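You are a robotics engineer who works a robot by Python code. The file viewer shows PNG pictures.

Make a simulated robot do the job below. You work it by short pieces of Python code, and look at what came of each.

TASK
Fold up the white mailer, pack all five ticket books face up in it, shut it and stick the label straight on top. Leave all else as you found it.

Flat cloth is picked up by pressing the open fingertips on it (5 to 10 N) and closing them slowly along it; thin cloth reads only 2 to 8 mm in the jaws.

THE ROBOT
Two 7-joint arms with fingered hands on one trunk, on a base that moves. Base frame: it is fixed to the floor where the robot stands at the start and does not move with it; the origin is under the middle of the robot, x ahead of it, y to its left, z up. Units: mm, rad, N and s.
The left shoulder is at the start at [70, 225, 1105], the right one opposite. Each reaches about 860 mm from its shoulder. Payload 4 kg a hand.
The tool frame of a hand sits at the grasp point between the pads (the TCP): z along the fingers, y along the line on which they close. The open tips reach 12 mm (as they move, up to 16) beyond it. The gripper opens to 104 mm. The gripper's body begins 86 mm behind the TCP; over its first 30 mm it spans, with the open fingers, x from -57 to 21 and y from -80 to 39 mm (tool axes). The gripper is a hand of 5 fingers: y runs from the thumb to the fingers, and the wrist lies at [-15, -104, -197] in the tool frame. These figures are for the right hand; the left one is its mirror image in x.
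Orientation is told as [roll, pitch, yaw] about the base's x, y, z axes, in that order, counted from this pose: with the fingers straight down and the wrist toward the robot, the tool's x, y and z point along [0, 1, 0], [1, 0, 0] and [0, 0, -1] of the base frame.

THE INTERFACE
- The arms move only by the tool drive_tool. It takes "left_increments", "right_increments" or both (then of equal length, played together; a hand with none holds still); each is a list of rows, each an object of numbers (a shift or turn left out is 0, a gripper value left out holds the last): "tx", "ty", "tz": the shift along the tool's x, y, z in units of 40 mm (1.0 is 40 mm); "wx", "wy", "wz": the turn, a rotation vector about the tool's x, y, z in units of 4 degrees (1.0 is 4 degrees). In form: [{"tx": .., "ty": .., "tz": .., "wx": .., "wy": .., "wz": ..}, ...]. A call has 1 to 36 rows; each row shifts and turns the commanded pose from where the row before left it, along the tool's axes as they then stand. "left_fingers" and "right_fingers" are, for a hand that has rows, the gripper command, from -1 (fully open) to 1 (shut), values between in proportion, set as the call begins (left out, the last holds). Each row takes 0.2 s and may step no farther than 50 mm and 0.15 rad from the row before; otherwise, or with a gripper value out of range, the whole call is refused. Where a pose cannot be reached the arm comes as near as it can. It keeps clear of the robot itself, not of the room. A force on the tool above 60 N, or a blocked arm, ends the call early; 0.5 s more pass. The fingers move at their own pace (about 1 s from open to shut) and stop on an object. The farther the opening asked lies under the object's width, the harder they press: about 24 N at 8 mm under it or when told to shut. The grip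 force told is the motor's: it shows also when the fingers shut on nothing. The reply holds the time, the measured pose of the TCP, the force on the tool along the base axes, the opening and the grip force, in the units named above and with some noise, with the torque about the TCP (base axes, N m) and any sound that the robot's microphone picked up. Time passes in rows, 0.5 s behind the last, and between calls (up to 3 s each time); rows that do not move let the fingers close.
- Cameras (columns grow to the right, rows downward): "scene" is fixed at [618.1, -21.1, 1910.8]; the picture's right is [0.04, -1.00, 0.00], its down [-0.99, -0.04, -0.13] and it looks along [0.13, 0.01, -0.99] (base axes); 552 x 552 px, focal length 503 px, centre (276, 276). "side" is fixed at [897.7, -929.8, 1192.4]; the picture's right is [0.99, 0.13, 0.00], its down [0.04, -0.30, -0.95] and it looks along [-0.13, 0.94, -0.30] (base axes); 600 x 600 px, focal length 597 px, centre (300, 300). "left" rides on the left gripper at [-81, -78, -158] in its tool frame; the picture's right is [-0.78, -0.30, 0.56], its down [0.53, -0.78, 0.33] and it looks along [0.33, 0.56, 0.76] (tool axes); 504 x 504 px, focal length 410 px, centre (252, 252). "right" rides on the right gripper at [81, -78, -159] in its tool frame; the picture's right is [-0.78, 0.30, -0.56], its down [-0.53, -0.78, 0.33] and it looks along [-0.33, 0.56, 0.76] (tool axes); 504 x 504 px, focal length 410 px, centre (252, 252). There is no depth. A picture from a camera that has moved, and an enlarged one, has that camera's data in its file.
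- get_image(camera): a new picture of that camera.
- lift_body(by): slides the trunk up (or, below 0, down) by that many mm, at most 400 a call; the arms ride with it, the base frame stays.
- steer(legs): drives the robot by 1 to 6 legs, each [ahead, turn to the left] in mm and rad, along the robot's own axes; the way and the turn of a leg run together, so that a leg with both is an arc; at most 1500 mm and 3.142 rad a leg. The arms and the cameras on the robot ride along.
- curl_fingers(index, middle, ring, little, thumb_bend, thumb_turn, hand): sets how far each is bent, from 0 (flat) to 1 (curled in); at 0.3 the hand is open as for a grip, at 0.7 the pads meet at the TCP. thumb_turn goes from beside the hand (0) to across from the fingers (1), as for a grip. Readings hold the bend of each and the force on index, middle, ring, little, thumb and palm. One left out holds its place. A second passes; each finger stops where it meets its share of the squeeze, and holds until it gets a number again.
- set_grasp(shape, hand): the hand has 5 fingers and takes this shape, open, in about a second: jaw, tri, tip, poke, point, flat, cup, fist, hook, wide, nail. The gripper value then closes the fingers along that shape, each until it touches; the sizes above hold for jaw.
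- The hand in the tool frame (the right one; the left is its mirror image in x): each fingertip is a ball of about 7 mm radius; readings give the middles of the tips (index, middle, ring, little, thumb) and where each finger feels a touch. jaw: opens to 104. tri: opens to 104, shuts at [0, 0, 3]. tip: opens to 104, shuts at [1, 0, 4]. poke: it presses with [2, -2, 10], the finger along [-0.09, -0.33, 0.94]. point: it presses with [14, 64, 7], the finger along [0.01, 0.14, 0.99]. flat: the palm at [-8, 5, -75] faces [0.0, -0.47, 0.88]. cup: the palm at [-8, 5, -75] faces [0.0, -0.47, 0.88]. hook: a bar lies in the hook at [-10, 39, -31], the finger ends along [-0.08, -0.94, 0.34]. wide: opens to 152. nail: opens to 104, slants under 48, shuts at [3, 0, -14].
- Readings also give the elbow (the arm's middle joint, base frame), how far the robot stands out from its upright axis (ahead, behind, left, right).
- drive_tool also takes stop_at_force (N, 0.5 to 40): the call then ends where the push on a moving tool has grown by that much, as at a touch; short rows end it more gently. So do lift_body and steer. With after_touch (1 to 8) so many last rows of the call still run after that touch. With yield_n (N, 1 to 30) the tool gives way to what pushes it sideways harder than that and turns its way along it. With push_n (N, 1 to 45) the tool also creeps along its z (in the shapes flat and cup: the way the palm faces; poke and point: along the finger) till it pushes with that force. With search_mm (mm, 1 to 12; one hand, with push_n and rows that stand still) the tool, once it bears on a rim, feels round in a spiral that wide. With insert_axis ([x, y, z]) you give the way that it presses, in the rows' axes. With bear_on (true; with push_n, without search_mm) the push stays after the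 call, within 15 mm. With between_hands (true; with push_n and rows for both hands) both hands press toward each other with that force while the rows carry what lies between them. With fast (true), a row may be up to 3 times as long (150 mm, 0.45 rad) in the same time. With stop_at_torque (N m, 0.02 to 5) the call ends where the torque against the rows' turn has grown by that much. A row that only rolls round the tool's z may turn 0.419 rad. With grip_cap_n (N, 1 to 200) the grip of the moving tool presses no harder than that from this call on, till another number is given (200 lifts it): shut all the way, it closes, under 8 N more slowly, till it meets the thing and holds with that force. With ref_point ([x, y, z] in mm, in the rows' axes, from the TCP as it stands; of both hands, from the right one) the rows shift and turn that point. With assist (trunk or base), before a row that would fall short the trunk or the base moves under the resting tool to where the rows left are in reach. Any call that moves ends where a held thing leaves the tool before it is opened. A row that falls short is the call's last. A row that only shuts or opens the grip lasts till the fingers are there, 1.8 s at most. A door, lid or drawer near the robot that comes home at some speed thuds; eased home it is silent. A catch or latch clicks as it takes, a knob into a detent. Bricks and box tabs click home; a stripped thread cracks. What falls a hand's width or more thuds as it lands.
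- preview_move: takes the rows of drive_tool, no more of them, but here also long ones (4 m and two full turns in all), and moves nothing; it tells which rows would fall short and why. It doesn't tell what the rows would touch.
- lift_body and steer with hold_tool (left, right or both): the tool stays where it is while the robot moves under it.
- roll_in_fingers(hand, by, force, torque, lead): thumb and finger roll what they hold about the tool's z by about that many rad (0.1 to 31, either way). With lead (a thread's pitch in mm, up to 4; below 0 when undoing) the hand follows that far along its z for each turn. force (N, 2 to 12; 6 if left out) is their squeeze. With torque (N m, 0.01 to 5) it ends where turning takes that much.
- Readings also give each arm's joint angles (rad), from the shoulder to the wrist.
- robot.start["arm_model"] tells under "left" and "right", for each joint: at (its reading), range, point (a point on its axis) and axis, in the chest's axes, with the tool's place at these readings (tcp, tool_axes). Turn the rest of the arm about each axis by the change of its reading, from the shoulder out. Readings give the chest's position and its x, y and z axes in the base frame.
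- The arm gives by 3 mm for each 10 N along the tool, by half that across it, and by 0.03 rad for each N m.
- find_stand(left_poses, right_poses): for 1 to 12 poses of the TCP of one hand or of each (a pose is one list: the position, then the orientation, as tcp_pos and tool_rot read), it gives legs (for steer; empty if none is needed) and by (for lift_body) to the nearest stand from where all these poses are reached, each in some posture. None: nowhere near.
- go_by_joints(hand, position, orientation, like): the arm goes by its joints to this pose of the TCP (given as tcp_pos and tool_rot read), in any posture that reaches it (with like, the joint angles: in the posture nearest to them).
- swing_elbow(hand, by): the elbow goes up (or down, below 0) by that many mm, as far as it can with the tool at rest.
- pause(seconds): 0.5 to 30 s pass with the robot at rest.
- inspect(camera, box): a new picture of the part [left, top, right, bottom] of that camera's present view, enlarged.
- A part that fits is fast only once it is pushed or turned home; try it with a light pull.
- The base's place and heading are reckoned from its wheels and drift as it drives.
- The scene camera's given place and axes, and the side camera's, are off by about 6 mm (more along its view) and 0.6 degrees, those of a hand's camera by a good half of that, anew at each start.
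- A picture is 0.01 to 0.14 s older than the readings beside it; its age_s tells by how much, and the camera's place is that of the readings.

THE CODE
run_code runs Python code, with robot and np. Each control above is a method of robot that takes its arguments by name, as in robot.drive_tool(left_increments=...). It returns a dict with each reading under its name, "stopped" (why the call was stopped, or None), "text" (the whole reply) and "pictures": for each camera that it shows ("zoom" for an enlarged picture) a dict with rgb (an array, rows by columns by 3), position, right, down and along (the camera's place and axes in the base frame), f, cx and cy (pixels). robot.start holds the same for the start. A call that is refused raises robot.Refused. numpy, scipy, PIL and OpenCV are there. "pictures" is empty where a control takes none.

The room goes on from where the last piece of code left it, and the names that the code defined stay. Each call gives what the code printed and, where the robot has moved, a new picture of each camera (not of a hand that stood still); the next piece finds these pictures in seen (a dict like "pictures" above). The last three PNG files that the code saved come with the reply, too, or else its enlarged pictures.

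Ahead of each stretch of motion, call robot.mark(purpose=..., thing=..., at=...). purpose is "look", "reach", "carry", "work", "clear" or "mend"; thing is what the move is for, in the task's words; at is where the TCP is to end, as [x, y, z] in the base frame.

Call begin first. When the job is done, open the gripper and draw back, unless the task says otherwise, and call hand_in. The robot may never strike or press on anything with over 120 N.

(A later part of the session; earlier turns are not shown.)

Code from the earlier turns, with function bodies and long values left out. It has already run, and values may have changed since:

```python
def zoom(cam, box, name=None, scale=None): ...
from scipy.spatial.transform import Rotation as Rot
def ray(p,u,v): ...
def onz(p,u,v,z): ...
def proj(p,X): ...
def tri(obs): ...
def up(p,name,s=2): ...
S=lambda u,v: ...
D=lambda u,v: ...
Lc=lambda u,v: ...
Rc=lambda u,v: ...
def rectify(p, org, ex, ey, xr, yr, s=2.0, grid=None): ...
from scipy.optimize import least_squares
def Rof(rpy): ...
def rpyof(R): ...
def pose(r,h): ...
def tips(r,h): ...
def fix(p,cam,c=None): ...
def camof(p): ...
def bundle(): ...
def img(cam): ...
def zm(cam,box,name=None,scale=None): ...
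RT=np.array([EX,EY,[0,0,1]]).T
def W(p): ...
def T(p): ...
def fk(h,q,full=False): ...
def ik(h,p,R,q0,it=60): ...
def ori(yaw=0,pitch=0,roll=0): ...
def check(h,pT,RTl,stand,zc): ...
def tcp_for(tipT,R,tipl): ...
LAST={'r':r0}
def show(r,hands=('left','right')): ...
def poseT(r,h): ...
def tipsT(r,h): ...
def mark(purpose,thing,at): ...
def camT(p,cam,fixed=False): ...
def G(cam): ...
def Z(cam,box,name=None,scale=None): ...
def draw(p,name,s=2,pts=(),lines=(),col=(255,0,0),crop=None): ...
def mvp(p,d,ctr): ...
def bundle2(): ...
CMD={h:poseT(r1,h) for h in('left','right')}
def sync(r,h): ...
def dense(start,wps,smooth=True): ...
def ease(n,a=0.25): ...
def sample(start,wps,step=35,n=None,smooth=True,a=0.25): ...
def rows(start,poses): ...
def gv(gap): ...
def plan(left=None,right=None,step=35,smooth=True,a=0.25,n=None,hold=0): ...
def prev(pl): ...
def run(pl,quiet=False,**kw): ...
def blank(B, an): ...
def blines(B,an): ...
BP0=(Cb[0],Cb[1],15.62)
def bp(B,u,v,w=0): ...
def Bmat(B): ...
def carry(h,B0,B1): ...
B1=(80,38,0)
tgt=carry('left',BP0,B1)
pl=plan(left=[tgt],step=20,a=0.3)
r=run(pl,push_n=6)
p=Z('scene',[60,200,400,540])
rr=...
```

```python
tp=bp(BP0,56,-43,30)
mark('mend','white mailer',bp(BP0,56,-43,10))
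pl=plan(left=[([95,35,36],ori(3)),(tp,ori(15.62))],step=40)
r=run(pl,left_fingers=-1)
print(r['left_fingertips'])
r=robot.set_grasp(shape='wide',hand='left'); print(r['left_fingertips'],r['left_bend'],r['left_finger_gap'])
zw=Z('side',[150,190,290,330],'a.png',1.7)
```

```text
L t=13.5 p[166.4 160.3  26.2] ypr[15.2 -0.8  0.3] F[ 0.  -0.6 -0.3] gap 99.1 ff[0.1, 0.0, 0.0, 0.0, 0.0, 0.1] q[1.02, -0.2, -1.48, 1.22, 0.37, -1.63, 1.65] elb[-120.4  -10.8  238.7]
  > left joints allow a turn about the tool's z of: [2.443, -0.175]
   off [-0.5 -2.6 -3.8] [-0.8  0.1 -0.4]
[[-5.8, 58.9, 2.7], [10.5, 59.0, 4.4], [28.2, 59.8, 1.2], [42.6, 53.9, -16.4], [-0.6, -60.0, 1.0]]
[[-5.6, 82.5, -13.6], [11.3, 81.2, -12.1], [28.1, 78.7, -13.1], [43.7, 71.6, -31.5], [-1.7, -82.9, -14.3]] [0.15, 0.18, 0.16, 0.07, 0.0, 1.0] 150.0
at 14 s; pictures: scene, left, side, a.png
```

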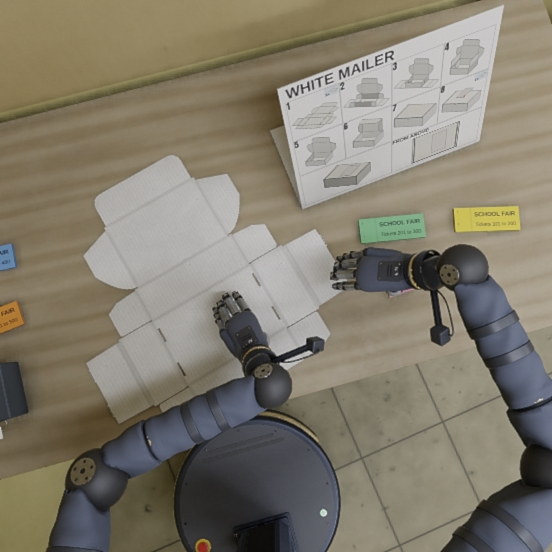

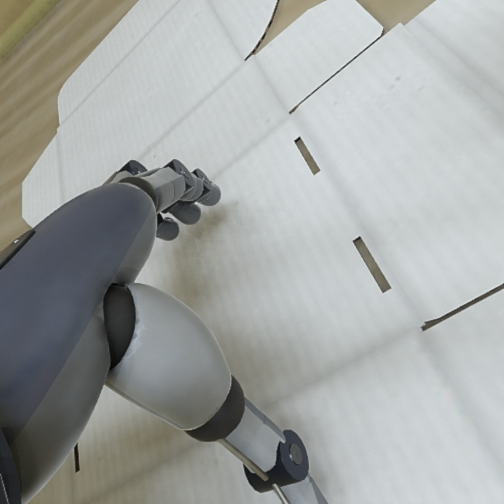

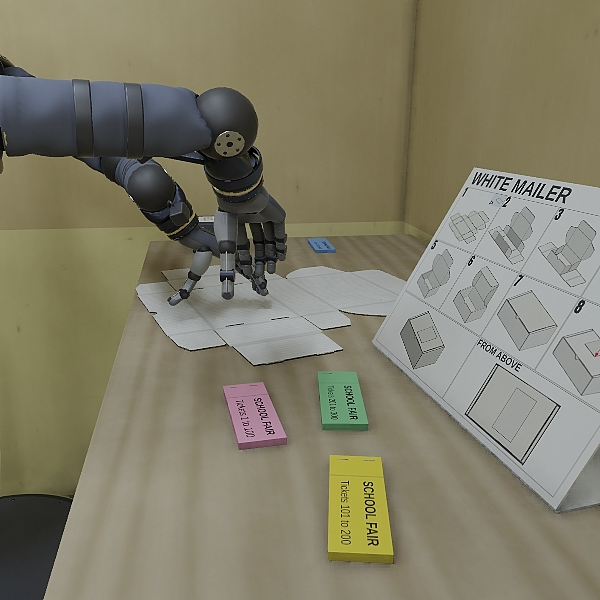

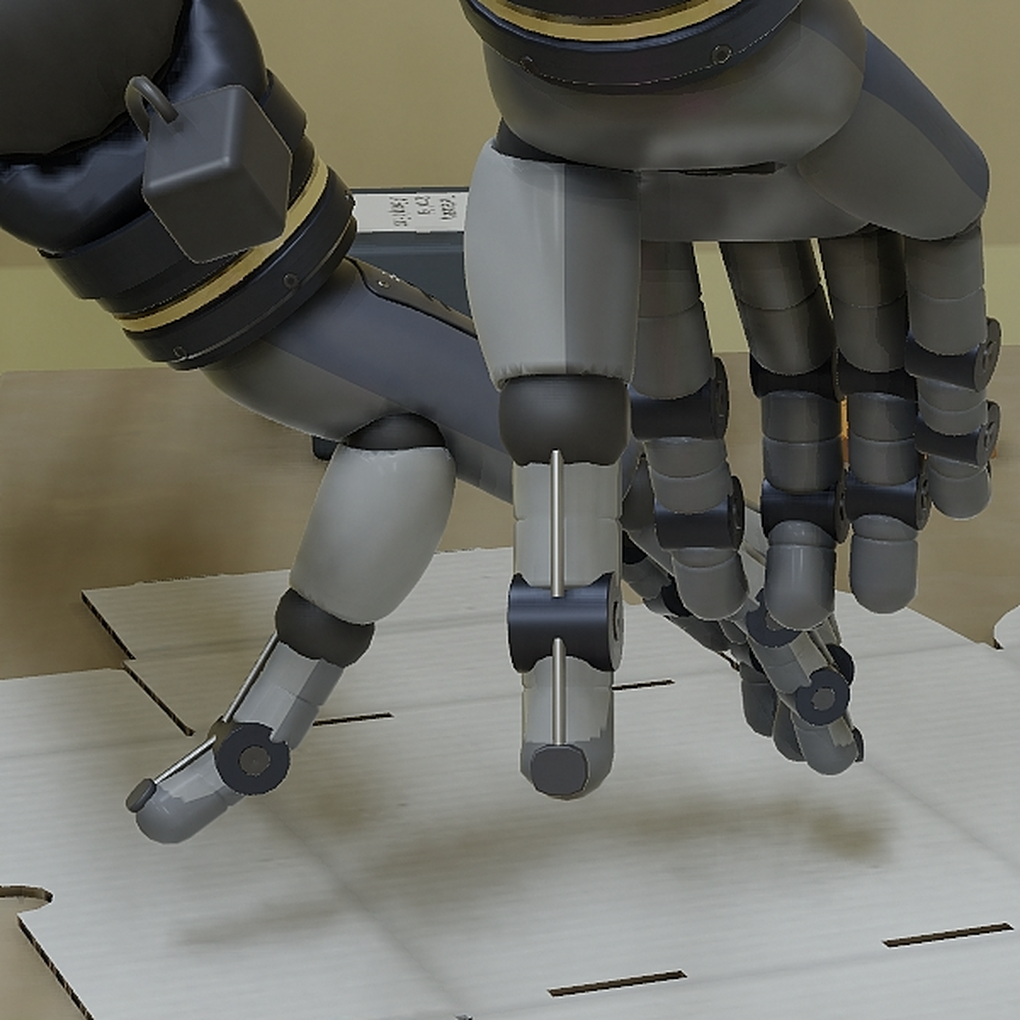

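```python
sync(r,'left')
def touch(r,h):
    ft=np.array(r[h+'_fingertips']); tc=r.get(h+'_touch') or [None]*5
    print('  touch',[None if t is None else np.round(np.array(t)-f,1).tolist() for t,f in zip(tc,ft)],'tips',ft.tolist())
def push(pl,F,**kw):
    # a call with push_n: keep the planned pose, take only the height along the tool from the reading
    r=run(pl,push_n=F,**kw)
    for h,ps in pl.items():
        p,R=ps[-1]; pm,_=poseT(r,h); Fz=-(np.array(r[h+'_ft_force'])@RT)@R[:,2]
        CMD[h]=(p+R[:,2]*((pm-p)@R[:,2]+0.3*Fz),R)
    return r
pl=plan(left=[(bp(BP0,56,-50,-0.5),ori(15.62))],step=9,hold=0)
r=run(pl); touch(r,'left')
r=push({'left':[CMD['left']]*5},6); touch(r,'left'); print(CMD['left'][0])
Z('left',[130,130,270,270],'b.png',1.8);
```

```text
L t=15.4 p[168.8 157.6  -0.4] ypr[15.9 -0.1  0.1] F[ 0.  -0.3  0.3] gap 151.9 ff[0.0, 0.1, 0.0, 0.1, 0.0, 0.1] q[0.99, -0.22, -1.53, 1.16, 0.34, -1.57, 1.69] elb[-114.8  -18.   231.6]
  > left joints allow a turn about the tool's z of: [2.443, -0.175]
   off [0.  1.4 0.1] [-0.1  0.1  0.2]
  touch [None, None, None, None, None] tips [[-6.0, 81.5, -15.0], [10.8, 83.1, -14.3], [27.9, 83.8, -17.4], [46.0, 78.2, -37.5], [-0.3, -83.4, -15.0]]
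L t=16.9 p[169.7 155.3  -4.4] ypr[15.8  0.6 -0.1] F[-0.6 -2.8  6.1] gap 151.9 ff[0.0, 4.7, 0.1, 0.0, 1.6, 0.0] q[0.98, -0.22, -1.54, 1.15, 0.32, -1.57, 1.7] elb[-112.3  -18.6  228.8]
  > left joints allow a turn about the tool's z of: [2.443, -0.175]
   off [ 0.9 -0.9 -3.9] [0.6 0.1 0.2]
  touch [None, [-1.4, 3.8, 6.8], None, None, [-0.3, -0.4, 5.8]] tips [[-6.0, 81.5, -15.0], [11.6, 84.0, -13.7], [27.9, 83.8, -17.4], [46.0, 78.2, -37.5], [0.2, -83.5, -15.1]]
[168.8 156.2  -6.2]
at 17 s; pictures: scene, left, side, b.png
```

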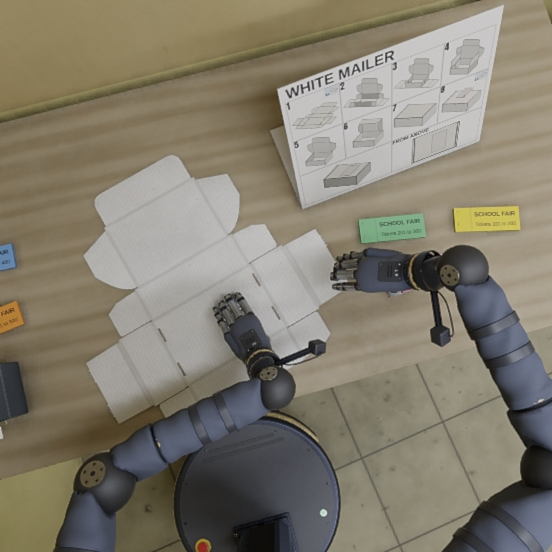

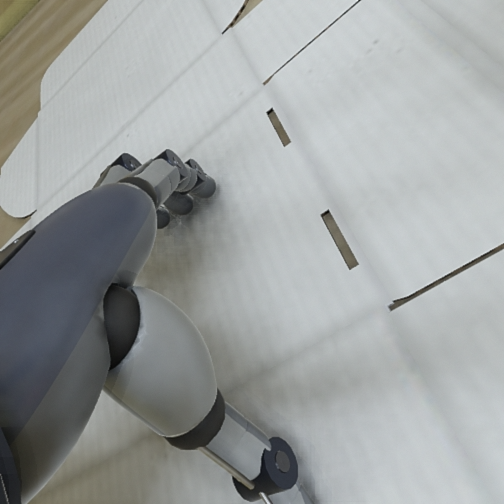

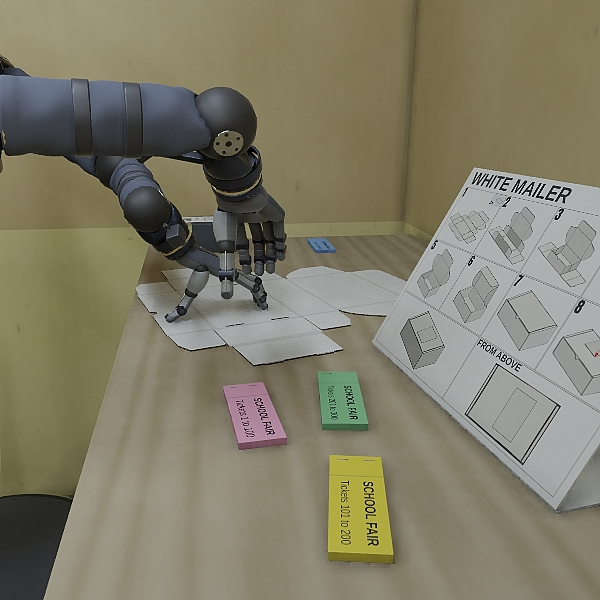

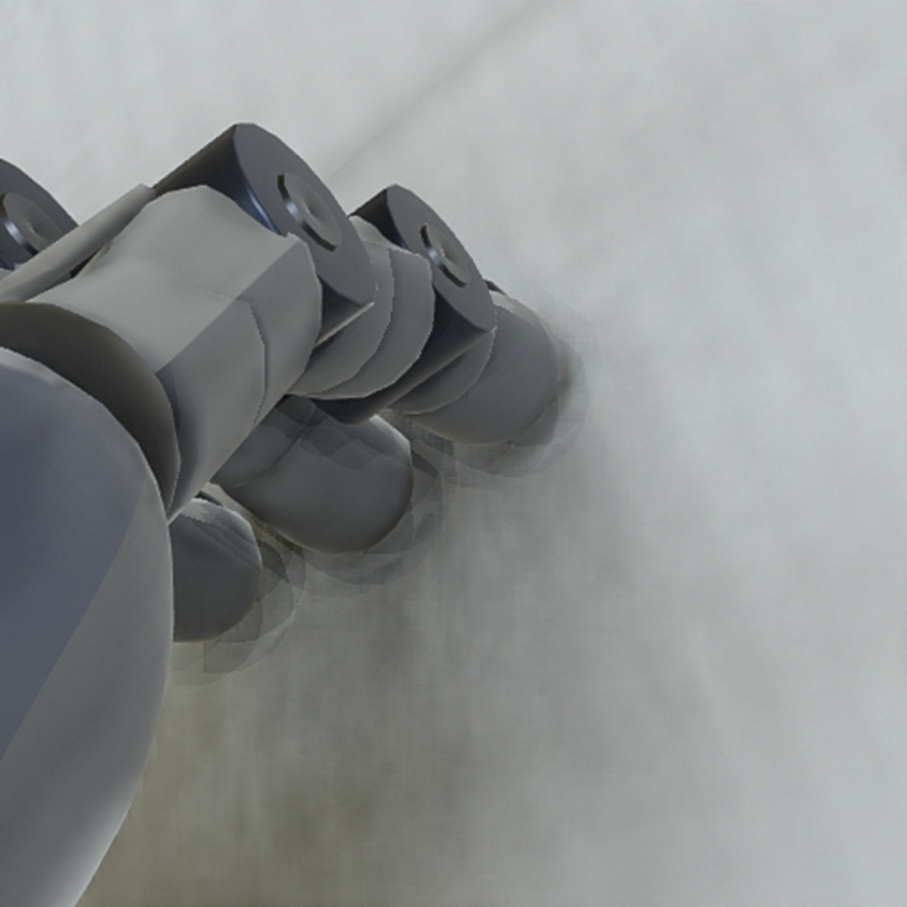

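```python
def about(pose_,pt,Rrel):
    p,R=pose_; pt=np.array(pt,float); return pt+Rrel@(p-pt),Rrel@R
def rot(axis,deg): return Rot.from_rotvec(np.radians(deg)*np.array(axis,float)/np.linalg.norm(axis)).as_matrix()
p,R=CMD['left']; ti=p+R@np.array([-6,81.5,-15]); fw=R[:,1]
P1=about(CMD['left'],ti,rot(fw,10)); P1=(P1[0]-[0,0,1.2],P1[1])
mark('work','white mailer',[136,-25,-5])
pl=plan(left=[P1],n=3,a=0,hold=1); prev(pl)
r=push(pl,6); touch(r,'left')
```

```text
4 rows: left hand would fall short: row 3 (row 3: the arm would meet the robot's body; short by 1.0 mm and 0.052 rad; the last pose is in reach with the trunk moved by -50.0 mm; with assist the robot looks for a place from which the rows are in reach)
left fingertips at the last pose, as now bent (base frame): [[705.0, 59.0, 856.0], [697.0, 74.0, 858.0], [688.0, 88.0, 864.0], [676.0, 96.0, 888.0], [562.0, -26.0, 857.0]]
L t=18.2 p[168.5 155.5  -4.5] ypr[15.7  0.6  8.5] F[-0.8 -0.1  7.4] gap 150.7 ff[1.2, 3.1, 0.1, 0.0, 2.5, 0.1] q[1.07, -0.33, -1.66, 0.99, 0.49, -1.59, 1.66] elb[-81.2 -15.2 254.7]
  > left hand out of reach, approached as far as the arm can: row 3 (row 3: the arm would meet the robot's body; short by 0.0 mm and 0.017 rad)
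  > left joints allow a turn about the tool's z of: [2.269, 0.0]
   off [ 2.1 -0.   1.7] [ 1.  -1.2  0.1]
  touch [[-0.8, -0.1, 4.8], [-4.7, 4.9, 6.4], None, None, [-1.5, -0.5, 5.6]] tips [[-6.0, 82.9, -13.3], [11.4, 84.0, -12.6], [27.9, 83.8, -17.4], [46.0, 78.2, -37.5], [0.2, -83.5, -15.1]]
at 18 s; pictures: scene, left, side
```

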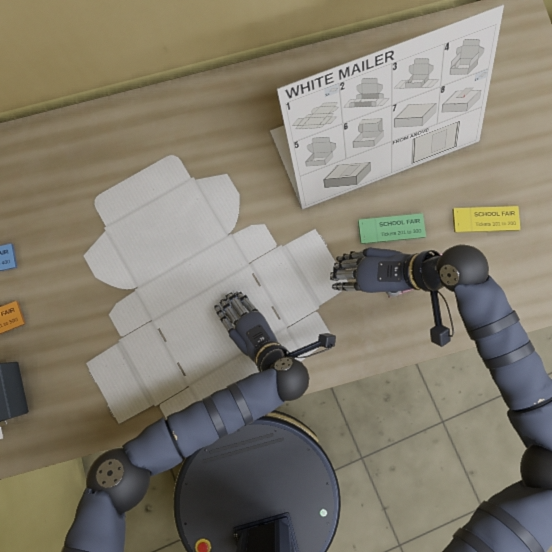

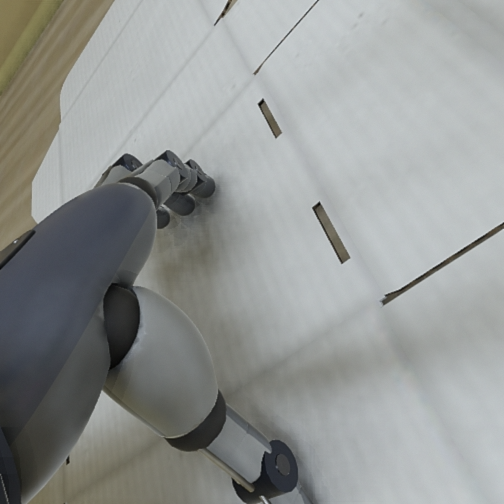

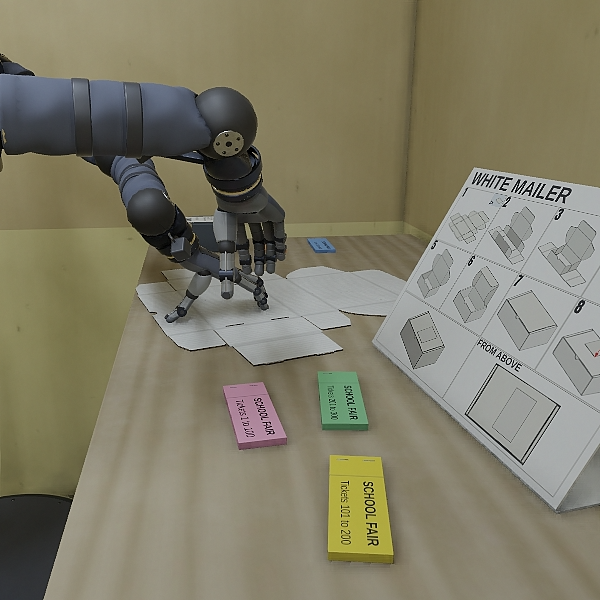

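```python
r=robot.curl_fingers(middle=0.02,hand='left'); show(r,['left']); touch(r,'left'); print(r['left_bend'])
pm,Rm=poseT(r,'left'); print(CMD['left'][0],pm)
B1=(70,25,0)
Bm=(92,150,0)
w1=carry('left',BP0,Bm); w2=carry('left',BP0,B1)
pl=plan(left=[w1,w2],step=20,a=0.25); pl['left']=[CMD['left']]*2+pl['left']; prev(pl); print(w1[0],w2[0])
```

```text
L t=19.2 p[168.1 154.2  -4.8] ypr[15.8  0.   8.7] F[1.2 1.4 4.6] gap 152.0 ff[1.7, 0.1, 0.1, 0.0, 3.0, 0.0] q[1.07, -0.33, -1.66, 0.99, 0.5, -1.59, 1.66] elb[-81.2 -15.2 254.7]
  touch [[0.4, 0.1, 5.1], None, None, None, [-0.4, -0.9, 5.7]] tips [[-6.1, 83.2, -14.9], [9.4, 93.0, -15.3], [27.9, 83.8, -17.4], [46.0, 78.2, -37.5], [1.2, -82.9, -15.2]]
[0.13, 0.09, 0.13, 0.0, 0.0, 1.0]
[166.4 155.5  -6.3] [168.1 154.2  -4.8]
14 rows: every row is in reach
left fingertips at the last pose, as now bent (base frame): [[528.0, 25.0, 855.0], [533.0, 44.0, 857.0], [519.0, 58.0, 862.0], [508.0, 70.0, 885.0], [366.0, -18.0, 855.0]]
[145.5 100.   -6.3] [123.5 -25.   -6.3]
at 19 s; pictures: scene, side
```

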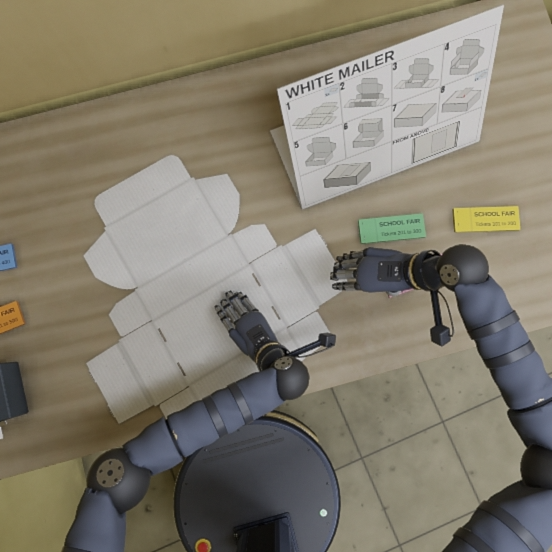

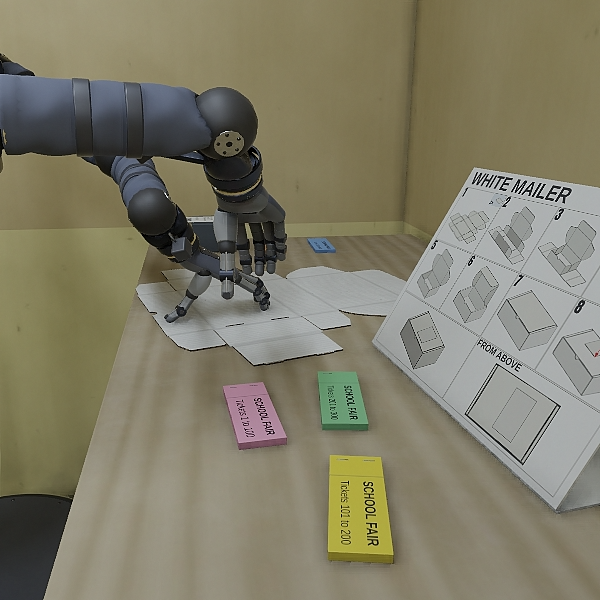

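```python
pl=plan(left=[w1],step=16,a=0.3); pl['left']=[CMD['left']]*2+pl['left']
r=push(pl,6); touch(r,'left')
p=Z('scene',[40,150,400,510]); draw(p,'a.png',2,lines=blines(Bm,{}));
```

```text
STOPPED: stopped in row 7 (left hand): the held thing left the tool; the commanded pose is now the measured one
L t=21.3 p[148.5 102.   -7.5] ypr[0.7 0.6 8.7] F[-0.4 -0.3  2.2] gap 151.5 ff[1.3, 0.0, 0.1, 0.0, 0.7, 0.1] q[1.06, -0.14, -1.73, 1.41, 0.44, -1.62, 1.63] elb[-139.4    0.1  248. ]
  > left joints allow a turn about the tool's z of: [2.618, -0.349]
  > stopped in row 7 (left hand): the held thing left the tool; the commanded pose is now the measured one
   off [ 3.1  2.  -1.2] [ 0.6 -1.3  0.7]
  touch [[-1.6, -0.1, 5.9], None, None, None, [-1.3, -0.2, 6.8]] tips [[-5.0, 82.8, -15.3], [10.8, 104.1, -19.9], [27.9, 83.8, -17.4], [46.0, 78.2, -37.5], [1.9, -82.5, -14.1]]
at 21 s; pictures: scene, left, side, a.png
```

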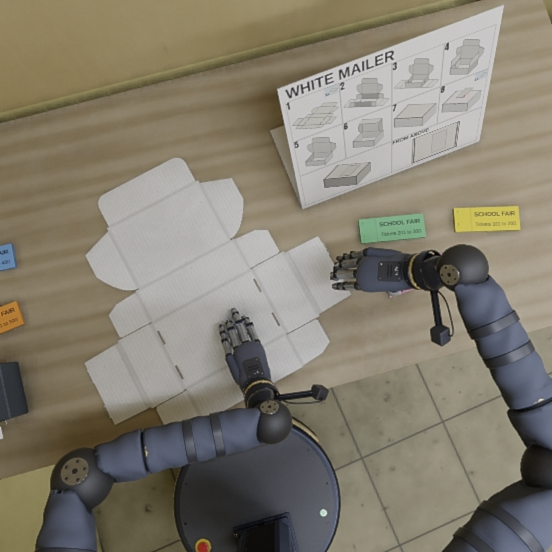

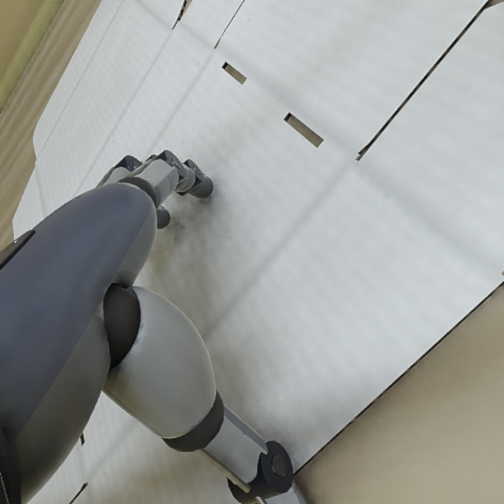

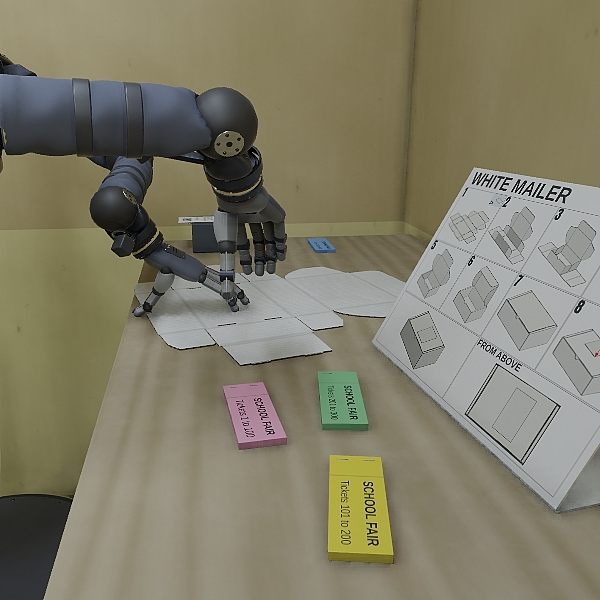

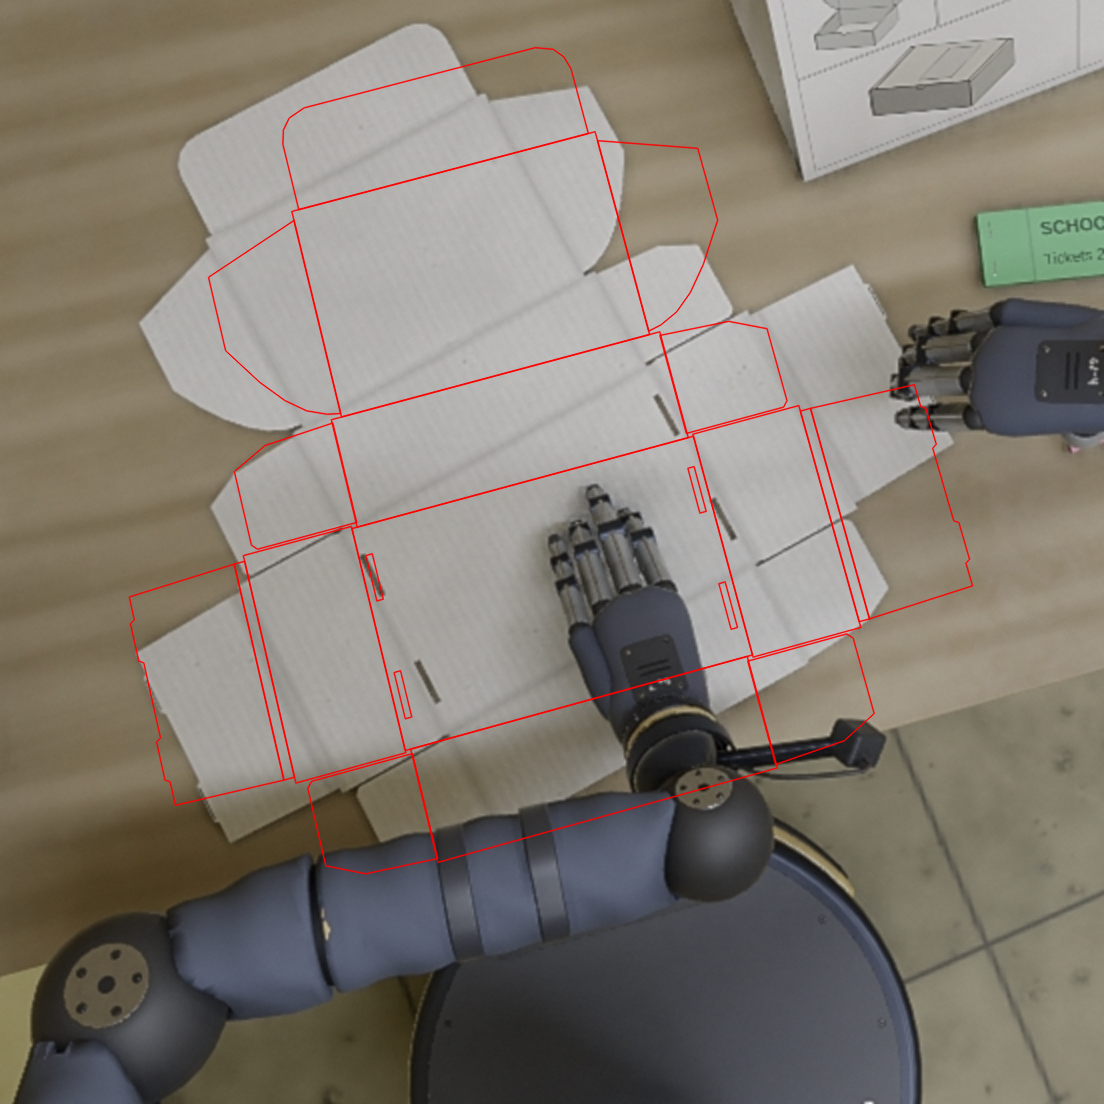

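```python
sync(r,'left')
def bpt(B,an,panel,u,v,w=0): return (blank(B,an)[1][panel]@np.array([u,v,w,1.]))[:3]
def fit(obs,B,an,free):
    # obs: (pic,col,row,panel,u,v,w); free: names among X,Y,yaw,tilt and fold angles
    B=list(B)+[0]*(4-len(B)); idx={'X':0,'Y':1,'yaw':2,'tilt':3}
    def un(x):
        b=list(B);a=dict(an)
        for k,v in zip(free,x):
            if k in idx: b[idx[k]]=v
            else: a[k]=v
        return b,a
    def res(x):
        b,a=un(x);Ms=blank(b,a)[1];o=[]
        for p,c,rw,pn,u,v,w in obs:
            X=(Ms[pn]@np.array([u,v,w,1.]))[:3]; o+=list((proj(p,X)[0]-[c,rw])*np.linalg.norm(X-p['position'])/p['f'])
        return np.array(o)
    s=least_squares(res,[B[idx[k]] if k in idx else an.get(k,0.) for k in free],loss='soft_l1')
    b,a=un(s.x); print('fit',{k:round(float(v),1) for k,v in zip(free,s.x)},'res mm',np.linalg.norm(s.fun.reshape(-1,2),axis=1)); return tuple(b),a
o=lambda c,rw,pn,u,v:(p,c/2,rw/2,pn,u,v,1.5)
B2,_=fit([o(372,576,'bot',-114.4,41),o(427,681,'bot',-114.4,-41),o(666,415,'bot',114.4,41),o(724,519,'bot',114.4,-41),o(852,265,'iR',279.6,72),o(231,842,'iL',-279.6,-72),o(139,322,'wL',-178,275),o(589,85,'wR',178,275)],BP0,{},['X','Y','yaw'])
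for su in(-1,1): print(bp(B2,su*243,73.5+7))
```

```text
fit {'X': 97.8, 'Y': 180.1, 'yaw': 13.5} res mm [1.2 0.3 0.3 0.6 0.6 1.1 0.3 0.8]
[-157.3  201.7    0. ]
[315.3 315.    0. ]
at 21 s; pictures: none, as the robot has not moved
```

```python
PT={'right':np.array([14,64,0.5]),'left':np.array([-14,64,0.5])}
def at(h,tip,R,loc=None): return (np.array(tip,float)-R@(PT[h] if loc is None else np.array(loc,float)),R)
def ok(pl):
    r=robot.preview_move(**{h+'_increments':rows(CMD[h],ps) for h,ps in pl.items()}); t=r['text']; good='every row is in reach' in t
    print(len(next(iter(pl.values()))),'rows', 'ok' if good else t); return good
sync(r,'right')
aL=bp(B2,-243,73.5+16,24); aR=bp(B2,243,73.5+16,24)
mark('reach','white mailer',at('left',aL,ori(0))[0])
pl=plan(left=[([110,106,35],ori(0,0,6)),([-90,135,45],ori(0)),at('left',aL,ori(0))],right=[at('right',aR+[12,-25,45],ori(38)),at('right',aR,ori(30))],step=42)
if ok(pl):
    r=run(pl)
    r=robot.set_grasp(shape='point',hand='left'); r=robot.set_grasp(shape='point',hand='right'); LAST['r']=r
    show(r); touch(r,'left'); touch(r,'right')
    zp=Z('side',[150,150,400,400],'a.png',1.7)
```

```text
10 rows ok
L t=23.9 p[-173.8  148.1   24.8] ypr[-0.2 -0.1 -0. ] F[ 0.7 -0.   0.3] gap 149.6 ff[0.0, 0.0, 0.0, 0.1, 0.1, 0.0] q[1.06, 0.91, -1.57, 2.01, 0.46, -1.14, 1.37] elb[-453.2  -88.5  301. ]
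R t=23.9 p[355.6 275.9  25.3] ypr[30.2  0.1  0.2] F[0.9 0.6 0.4] gap 103.6 ff[0.0, 0.0, 0.0, 0.1, 0.0, 0.1] q[1.02, 0.93, -1.26, 1.25, 1.52, -0.71, -0.34] elb[ 497.6 -105.6  300. ]
  > left joints allow a turn about the tool's z of: [0.873, -1.92]
  > right joints allow a turn about the tool's z of: [2.618, -0.873]
   off [-0.4  1.7  0.3] [-0.1  0.  -0.2]
   off [-1.7  0.6  0.8] [-0.   0.3  0.2]
L t=27.1 p[-173.4  148.1   25. ] ypr[-0.2 -0.1  0. ] F[ 0.1  0.4 -0.6] gap 95.8 ff[0.0, 0.0, 0.0, 0.0, 0.0, 0.0] q[1.06, 0.91, -1.57, 2.02, 0.45, -1.14, 1.37] elb[-453.2  -88.5  301. ]
R t=27.1 p[355.9 275.6  25.5] ypr[30.3  0.1  0.2] F[ 0.4 -0.2  0.6] gap 0.0 ff[0.0, 0.0, 0.0, 0.1, 0.0, 0.0] q[1.02, 0.93, -1.26, 1.25, 1.52, -0.71, -0.34] elb[ 497.6 -105.6  300. ]
  touch [None, None, None, None, None] tips [[-13.8, 61.6, -0.2], [8.8, -7.0, -57.0], [25.2, -9.5, -63.3], [36.8, -9.8, -66.9], [-18.0, 30.3, -27.2]]
  touch [None, None, None, None, None] tips [[13.4, 64.9, -1.0], [-10.8, -7.3, -54.1], [-25.8, -11.0, -56.2], [-37.5, -9.7, -58.9], [17.4, 32.5, -26.3]]
at 27 s; pictures: scene, right, left, side, a.png
```

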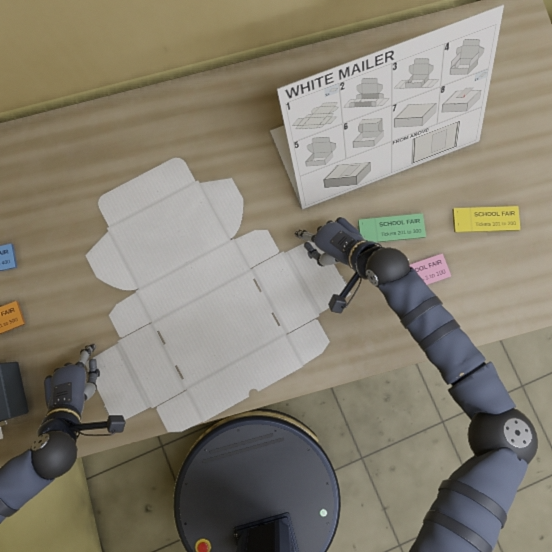

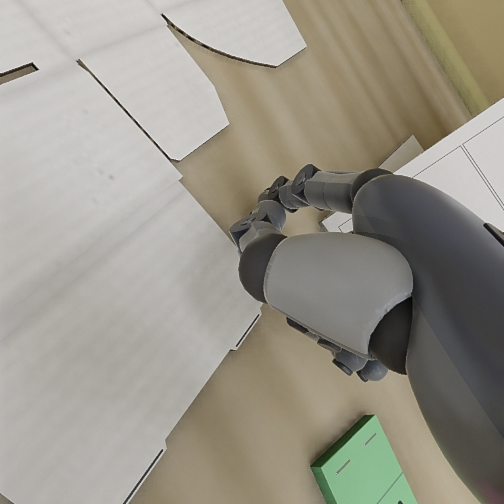

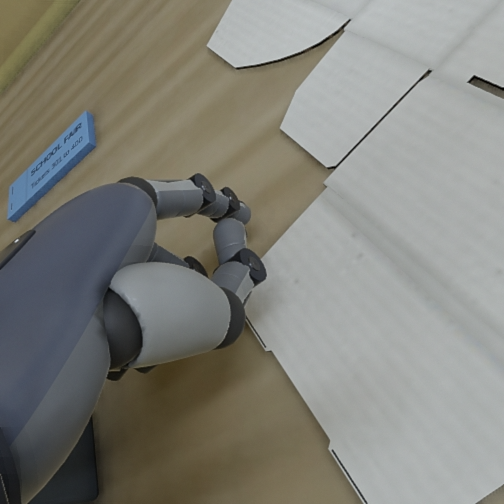

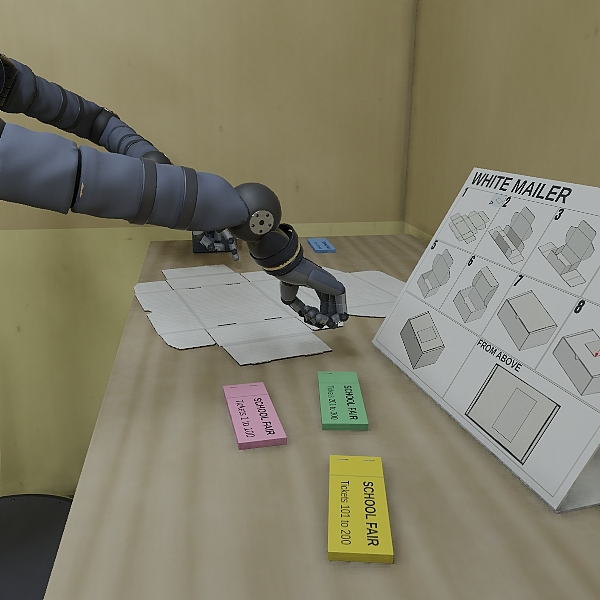

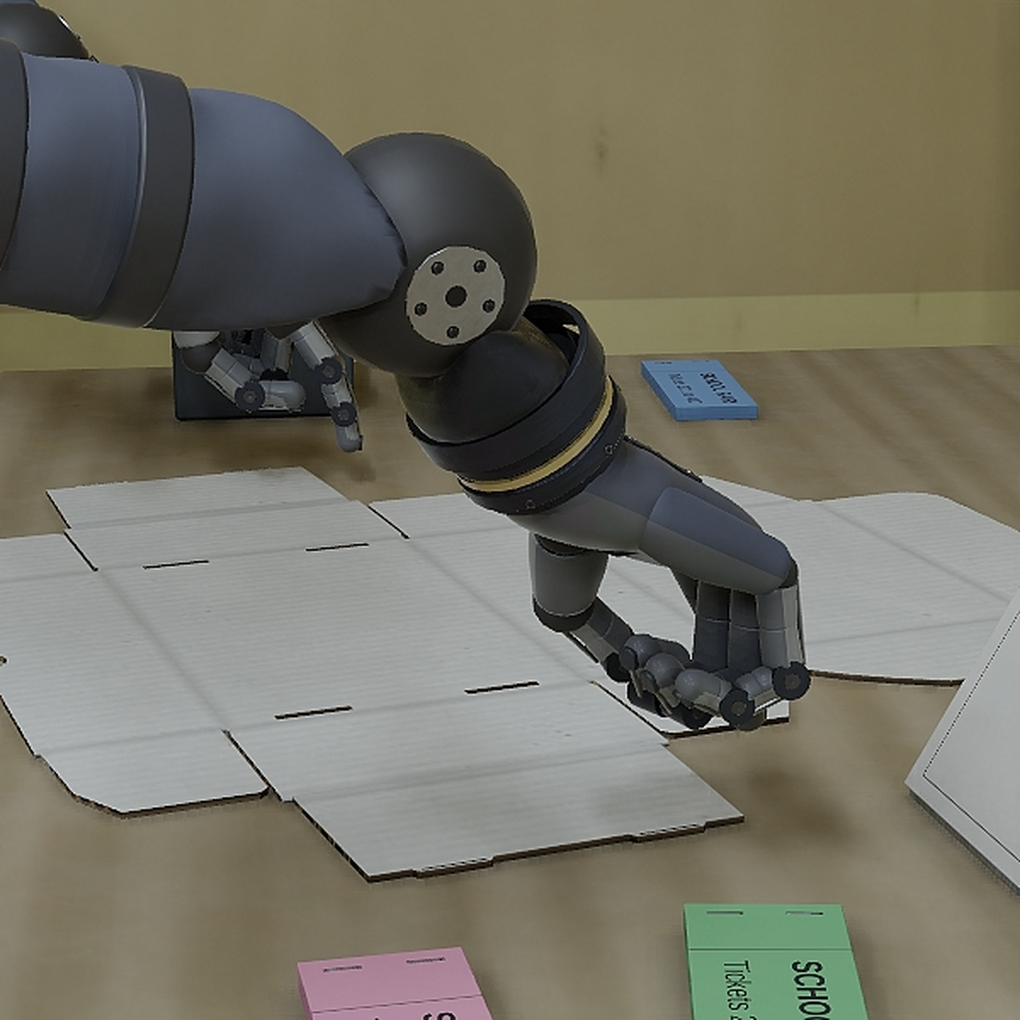

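```python
sync(r,'left');sync(r,'right')
PT={'right':np.array([13.7,64.5,-0.5]),'left':np.array([-13.8,63,-0.3])}
pl=plan(left=[at('left',bp(B2,-243,73.5+13,8),ori(0))],right=[at('right',bp(B2,243,73.5+13,8),ori(30))],step=8)
r=run(pl); touch(r,'left'); touch(r,'right')
B3=(75,25,0)
mid=(90,125,4)
wl=[at('left',bp(b,-243,73.5+5.5,6.3),ori(0)) for b in(B2,mid,B3)]
wr=[at('right',bp(b,243,73.5+5.5,6.3),ori(30)) for b in(B2,mid,B3)]
# same schedule for both hands
n=14; tt=ease(n,0.3); Bs=[tuple(np.array(B2[:3])+(np.array(B3)-np.array(B2[:3]))*t) for t in tt]
zl=CMD['left'][0][2];zr=CMD['right'][0][2]
def seq(h,su,R,z):
    L=[CMD[h]]*3+[at(h,bp(B2,su*243,73.5+6,8),R)]+[at(h,bp(b,su*243,73.5+5.5,8),R) for b in Bs]; return L
pl={'left':seq('left',-1,ori(0),zl),'right':seq('right',1,ori(30),zr)}
mark('work','white mailer',pl['right'][-1][0])
if ok(pl):
    r=push(pl,3); touch(r,'left'); touch(r,'right'); print(tipsT(r,'left')[0],tipsT(r,'right')[0])
    p=Z('scene',[40,180,400,540]); draw(p,'a.png',2,lines=blines(B3,{}));
```

```text
L t=28.1 p[-174.6  142.8    6.6] ypr[ 0.3 -0.   0.2] F[0.  0.1 0.2] gap 95.8 ff[0.0, 0.0, 0.0, 0.0, 0.0, 0.0] q[1.02, 0.9, -1.58, 1.99, 0.41, -1.13, 1.4] elb[-454.4  -90.2  291.6]
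R t=28.1 p[357.8 273.8   5.9] ypr[29.7 -0.2 -0.2] F[-0.3  0.4 -0.1] gap 96.1 ff[0.3, 0.1, 0.0, 0.0, 0.0, 0.1] q[0.99, 0.92, -1.27, 1.23, 1.5, -0.68, -0.34] elb[ 493.5 -105.4  292.5]
  > left joints allow a turn about the tool's z of: [0.873, -1.92]
  > right joints allow a turn about the tool's z of: [2.618, -0.873]
   off [-2.1 -1.7 -1.1] [-0.   0.2  0.3]
   off [-0.2  1.9 -1.6] [-0.1 -0.2 -0.3]
  touch [None, None, None, None, None] tips [[-13.8, 61.6, -0.2], [8.8, -7.0, -57.0], [25.2, -9.5, -63.3], [36.8, -9.8, -66.9], [-18.0, 30.3, -27.2]]
  touch [None, None, None, None, None] tips [[14.1, 62.8, -0.4], [-9.4, -6.5, -57.7], [-24.8, -10.7, -62.4], [-36.5, -10.3, -67.4], [18.1, 30.4, -27.3]]
18 rows ok
L t=32.2 p[-183.2   44.1    4.6] ypr[ 0.2  1.  -0.2] F[0.3 2.4 5.9] gap 95.8 ff[6.4, 0.0, 0.0, 0.0, 0.1, 0.0] q[0.84, 1.05, -1.6, 2.29, 0.16, -1.24, 1.54] elb[-482.3 -144.9  283.3]
R t=32.2 p[358.6  59.2   3.3] ypr[29.5  1.5 -0.1] F[0.  3.8 8.4] gap 96.1 ff[8.9, 0.0, 0.1, 0.1, 0.0, 0.0] q[0.62, 1.47, -1.29, 2.0, 0.94, -0.36, 0.31] elb[ 569.7 -253.   367.9]
  > left joints allow a turn about the tool's z of: [1.047, -1.571]
  > right joints allow a turn about the tool's z of: [0.0, 0.0]
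   off [-1.4  3.1 -3.1] [ 1.  -0.2  0.2]
   off [-3.5  4.2 -4.2] [ 1.3  0.7 -0.5]
  touch [[-1.8, 0.6, 5.4], None, None, None, None] tips [[-13.5, 63.0, 0.3], [8.8, -7.0, -57.0], [25.2, -9.5, -63.3], [36.8, -9.8, -66.9], [-18.0, 30.3, -27.2]]
  touch [[2.4, 3.5, 5.6], None, None, None, None] tips [[13.3, 61.5, -0.1], [-9.4, -6.5, -57.7], [-24.8, -10.7, -62.4], [-36.5, -10.3, -67.4], [18.1, 30.4, -27.3]]
[-169.9  107.2    5.5] [316.7 106.1   5. ]
at 32 s; pictures: scene, right, left, side, a.png
```

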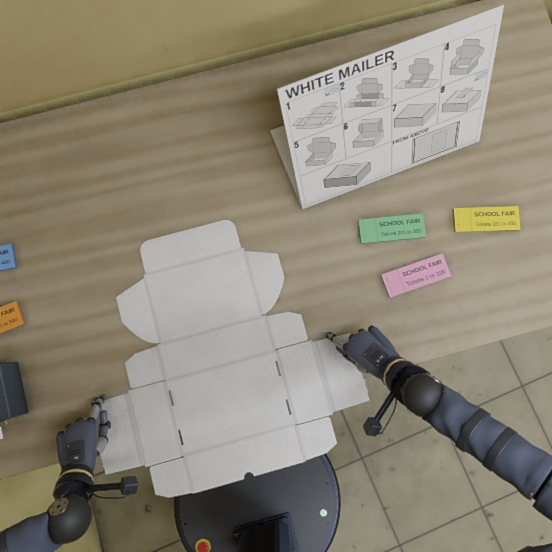

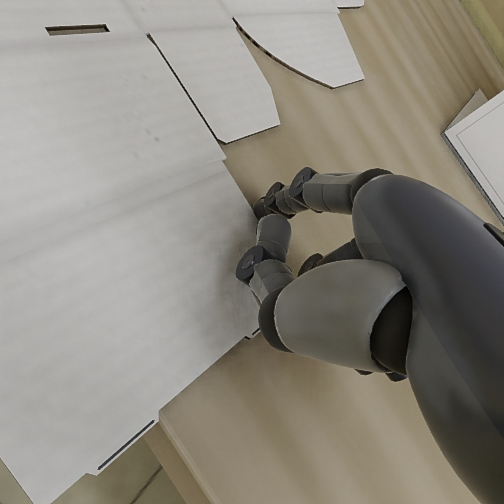

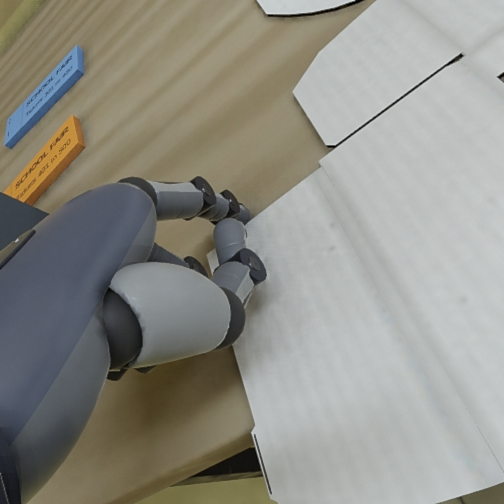

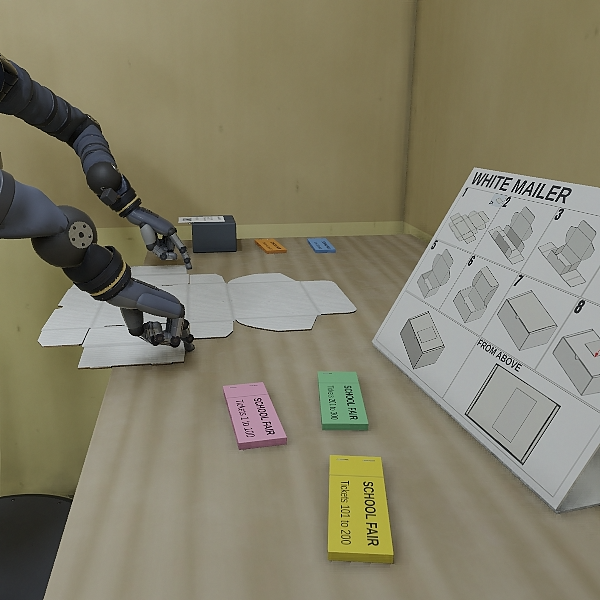

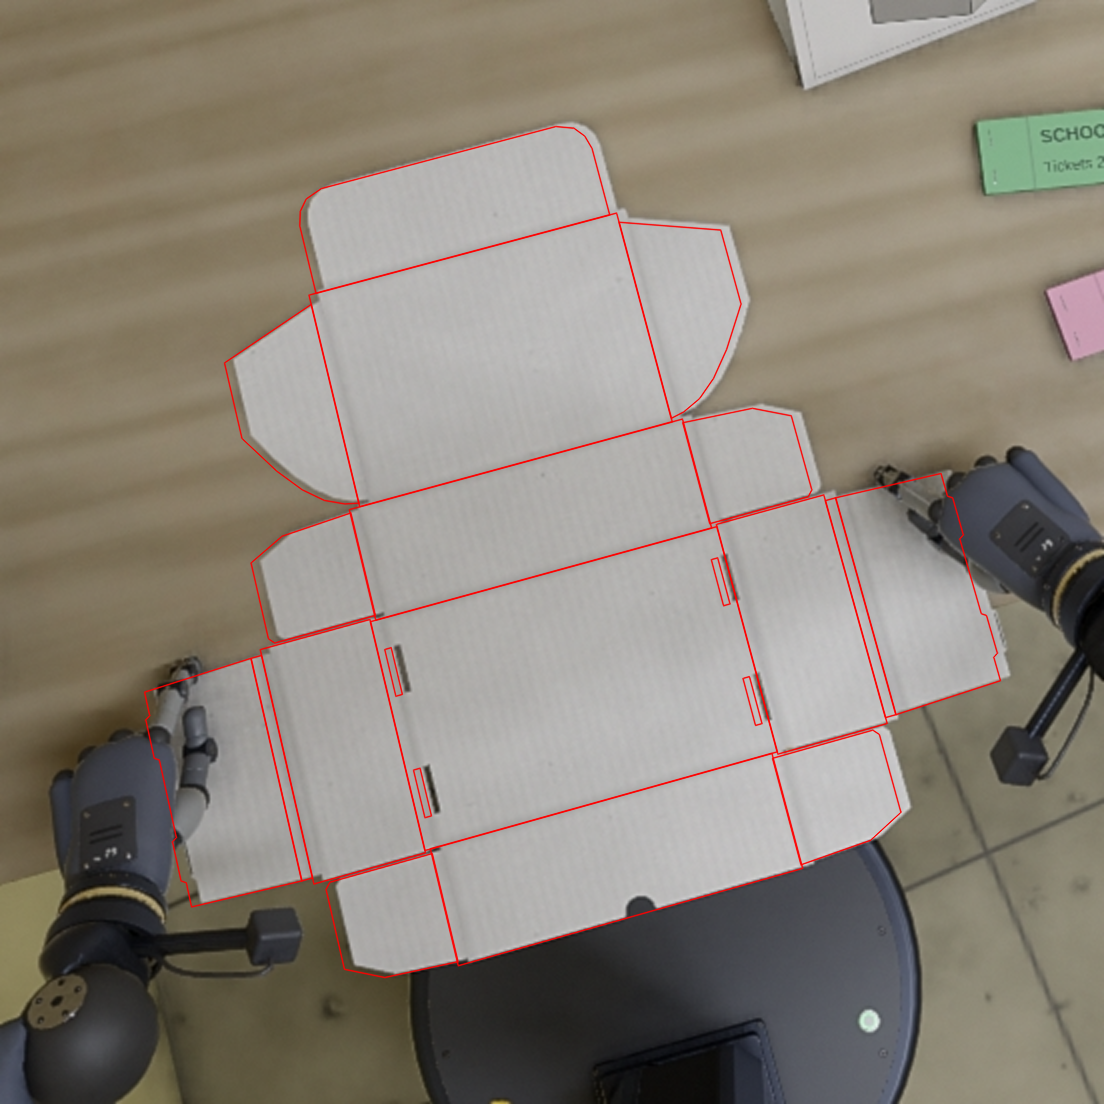

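```python
o=lambda c,rw,pn,u,v:(p,c/2,rw/2,pn,u,v,1.5)
B3,_=fit([o(403,668,'bot',-114.4,41),o(433,789,'bot',-114.4,-41),o(731,577,'bot',114.4,41),o(763,696,'bot',114.4,-41),o(1010,677,'iR',279.6,-72),o(233,359,'wL',-178,275),o(729,226,'wR',178,275),o(910,807,'eFR',191,-137)],B3,{},['X','Y','yaw'])
def soft(r,hands=('left','right'),g=0.5):
    for h in hands:
        p,R=poseT(r,h);p0,R0_=CMD[h]
        CMD[h]=(p0+g*(p-p0),Rot.from_rotvec(g*Rot.from_matrix(R@R0_.T).as_rotvec()).as_matrix()@R0_)
PT={'right':np.array([13.8,62.5,-0.3]),'left':np.array([-13.8,62,-0.2])}
FL={'right':np.array([-10.8,104,-20]),'left':np.array([10.8,104,-20])}
RL=ori(-20)
tL=at('left',bp(B3,20,-70,17),RL); tRr=at('right',bp(B3,205,235,45),ori(75),FL['right'])
mark('reach','white mailer',tL[0])
pl=plan(left=[(CMD['left'][0]+[8,4,24],ori(-2)),(tL[0]+[-50,10,22],ori(-17)),tL],right=[(CMD['right'][0]+[2,14,22],ori(34)),tRr],step=40)
if ok(pl):
    r=run(pl); soft(r)
    r=robot.set_grasp(shape='flat',hand='right'); LAST['r']=r; soft(r,g=0.35); touch(r,'right'); print(tipsT(r,'left')[0])
    Z('side',[100,200,360,400],'a.png',1.7); Z('scene',[230,220,430,420],'b.png',1.7)
```

```text
fit {'X': 82.1, 'Y': 26.1, 'yaw': 0.1} res mm [0.  0.5 0.6 0.6 0.9 0.1 0.6 1. ]
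11 rows left hand would fall short: row 8, 9, 10, 11 (row 8: the arm would meet the robot's body; short by 11.0 mm and 0.017 rad; the last pose is in reach with the trunk moved by 50.0 mm; with assist the robot looks for a place from which the rows are in reach)
left fingertips at the last pose, as now bent (base frame): [[422.0, 26.0, 865.0], [354.0, 51.0, 922.0], [352.0, 67.0, 928.0], [353.0, 79.0, 932.0], [391.0, 23.0, 892.0]]
right fingertips at the last pose, as now bent (base frame): [[746.0, -104.0, 873.0], [771.0, -172.0, 931.0], [787.0, -175.0, 936.0], [799.0, -174.0, 940.0], [743.0, -135.0, 900.0]]
at 32 s; pictures: scene, side
```

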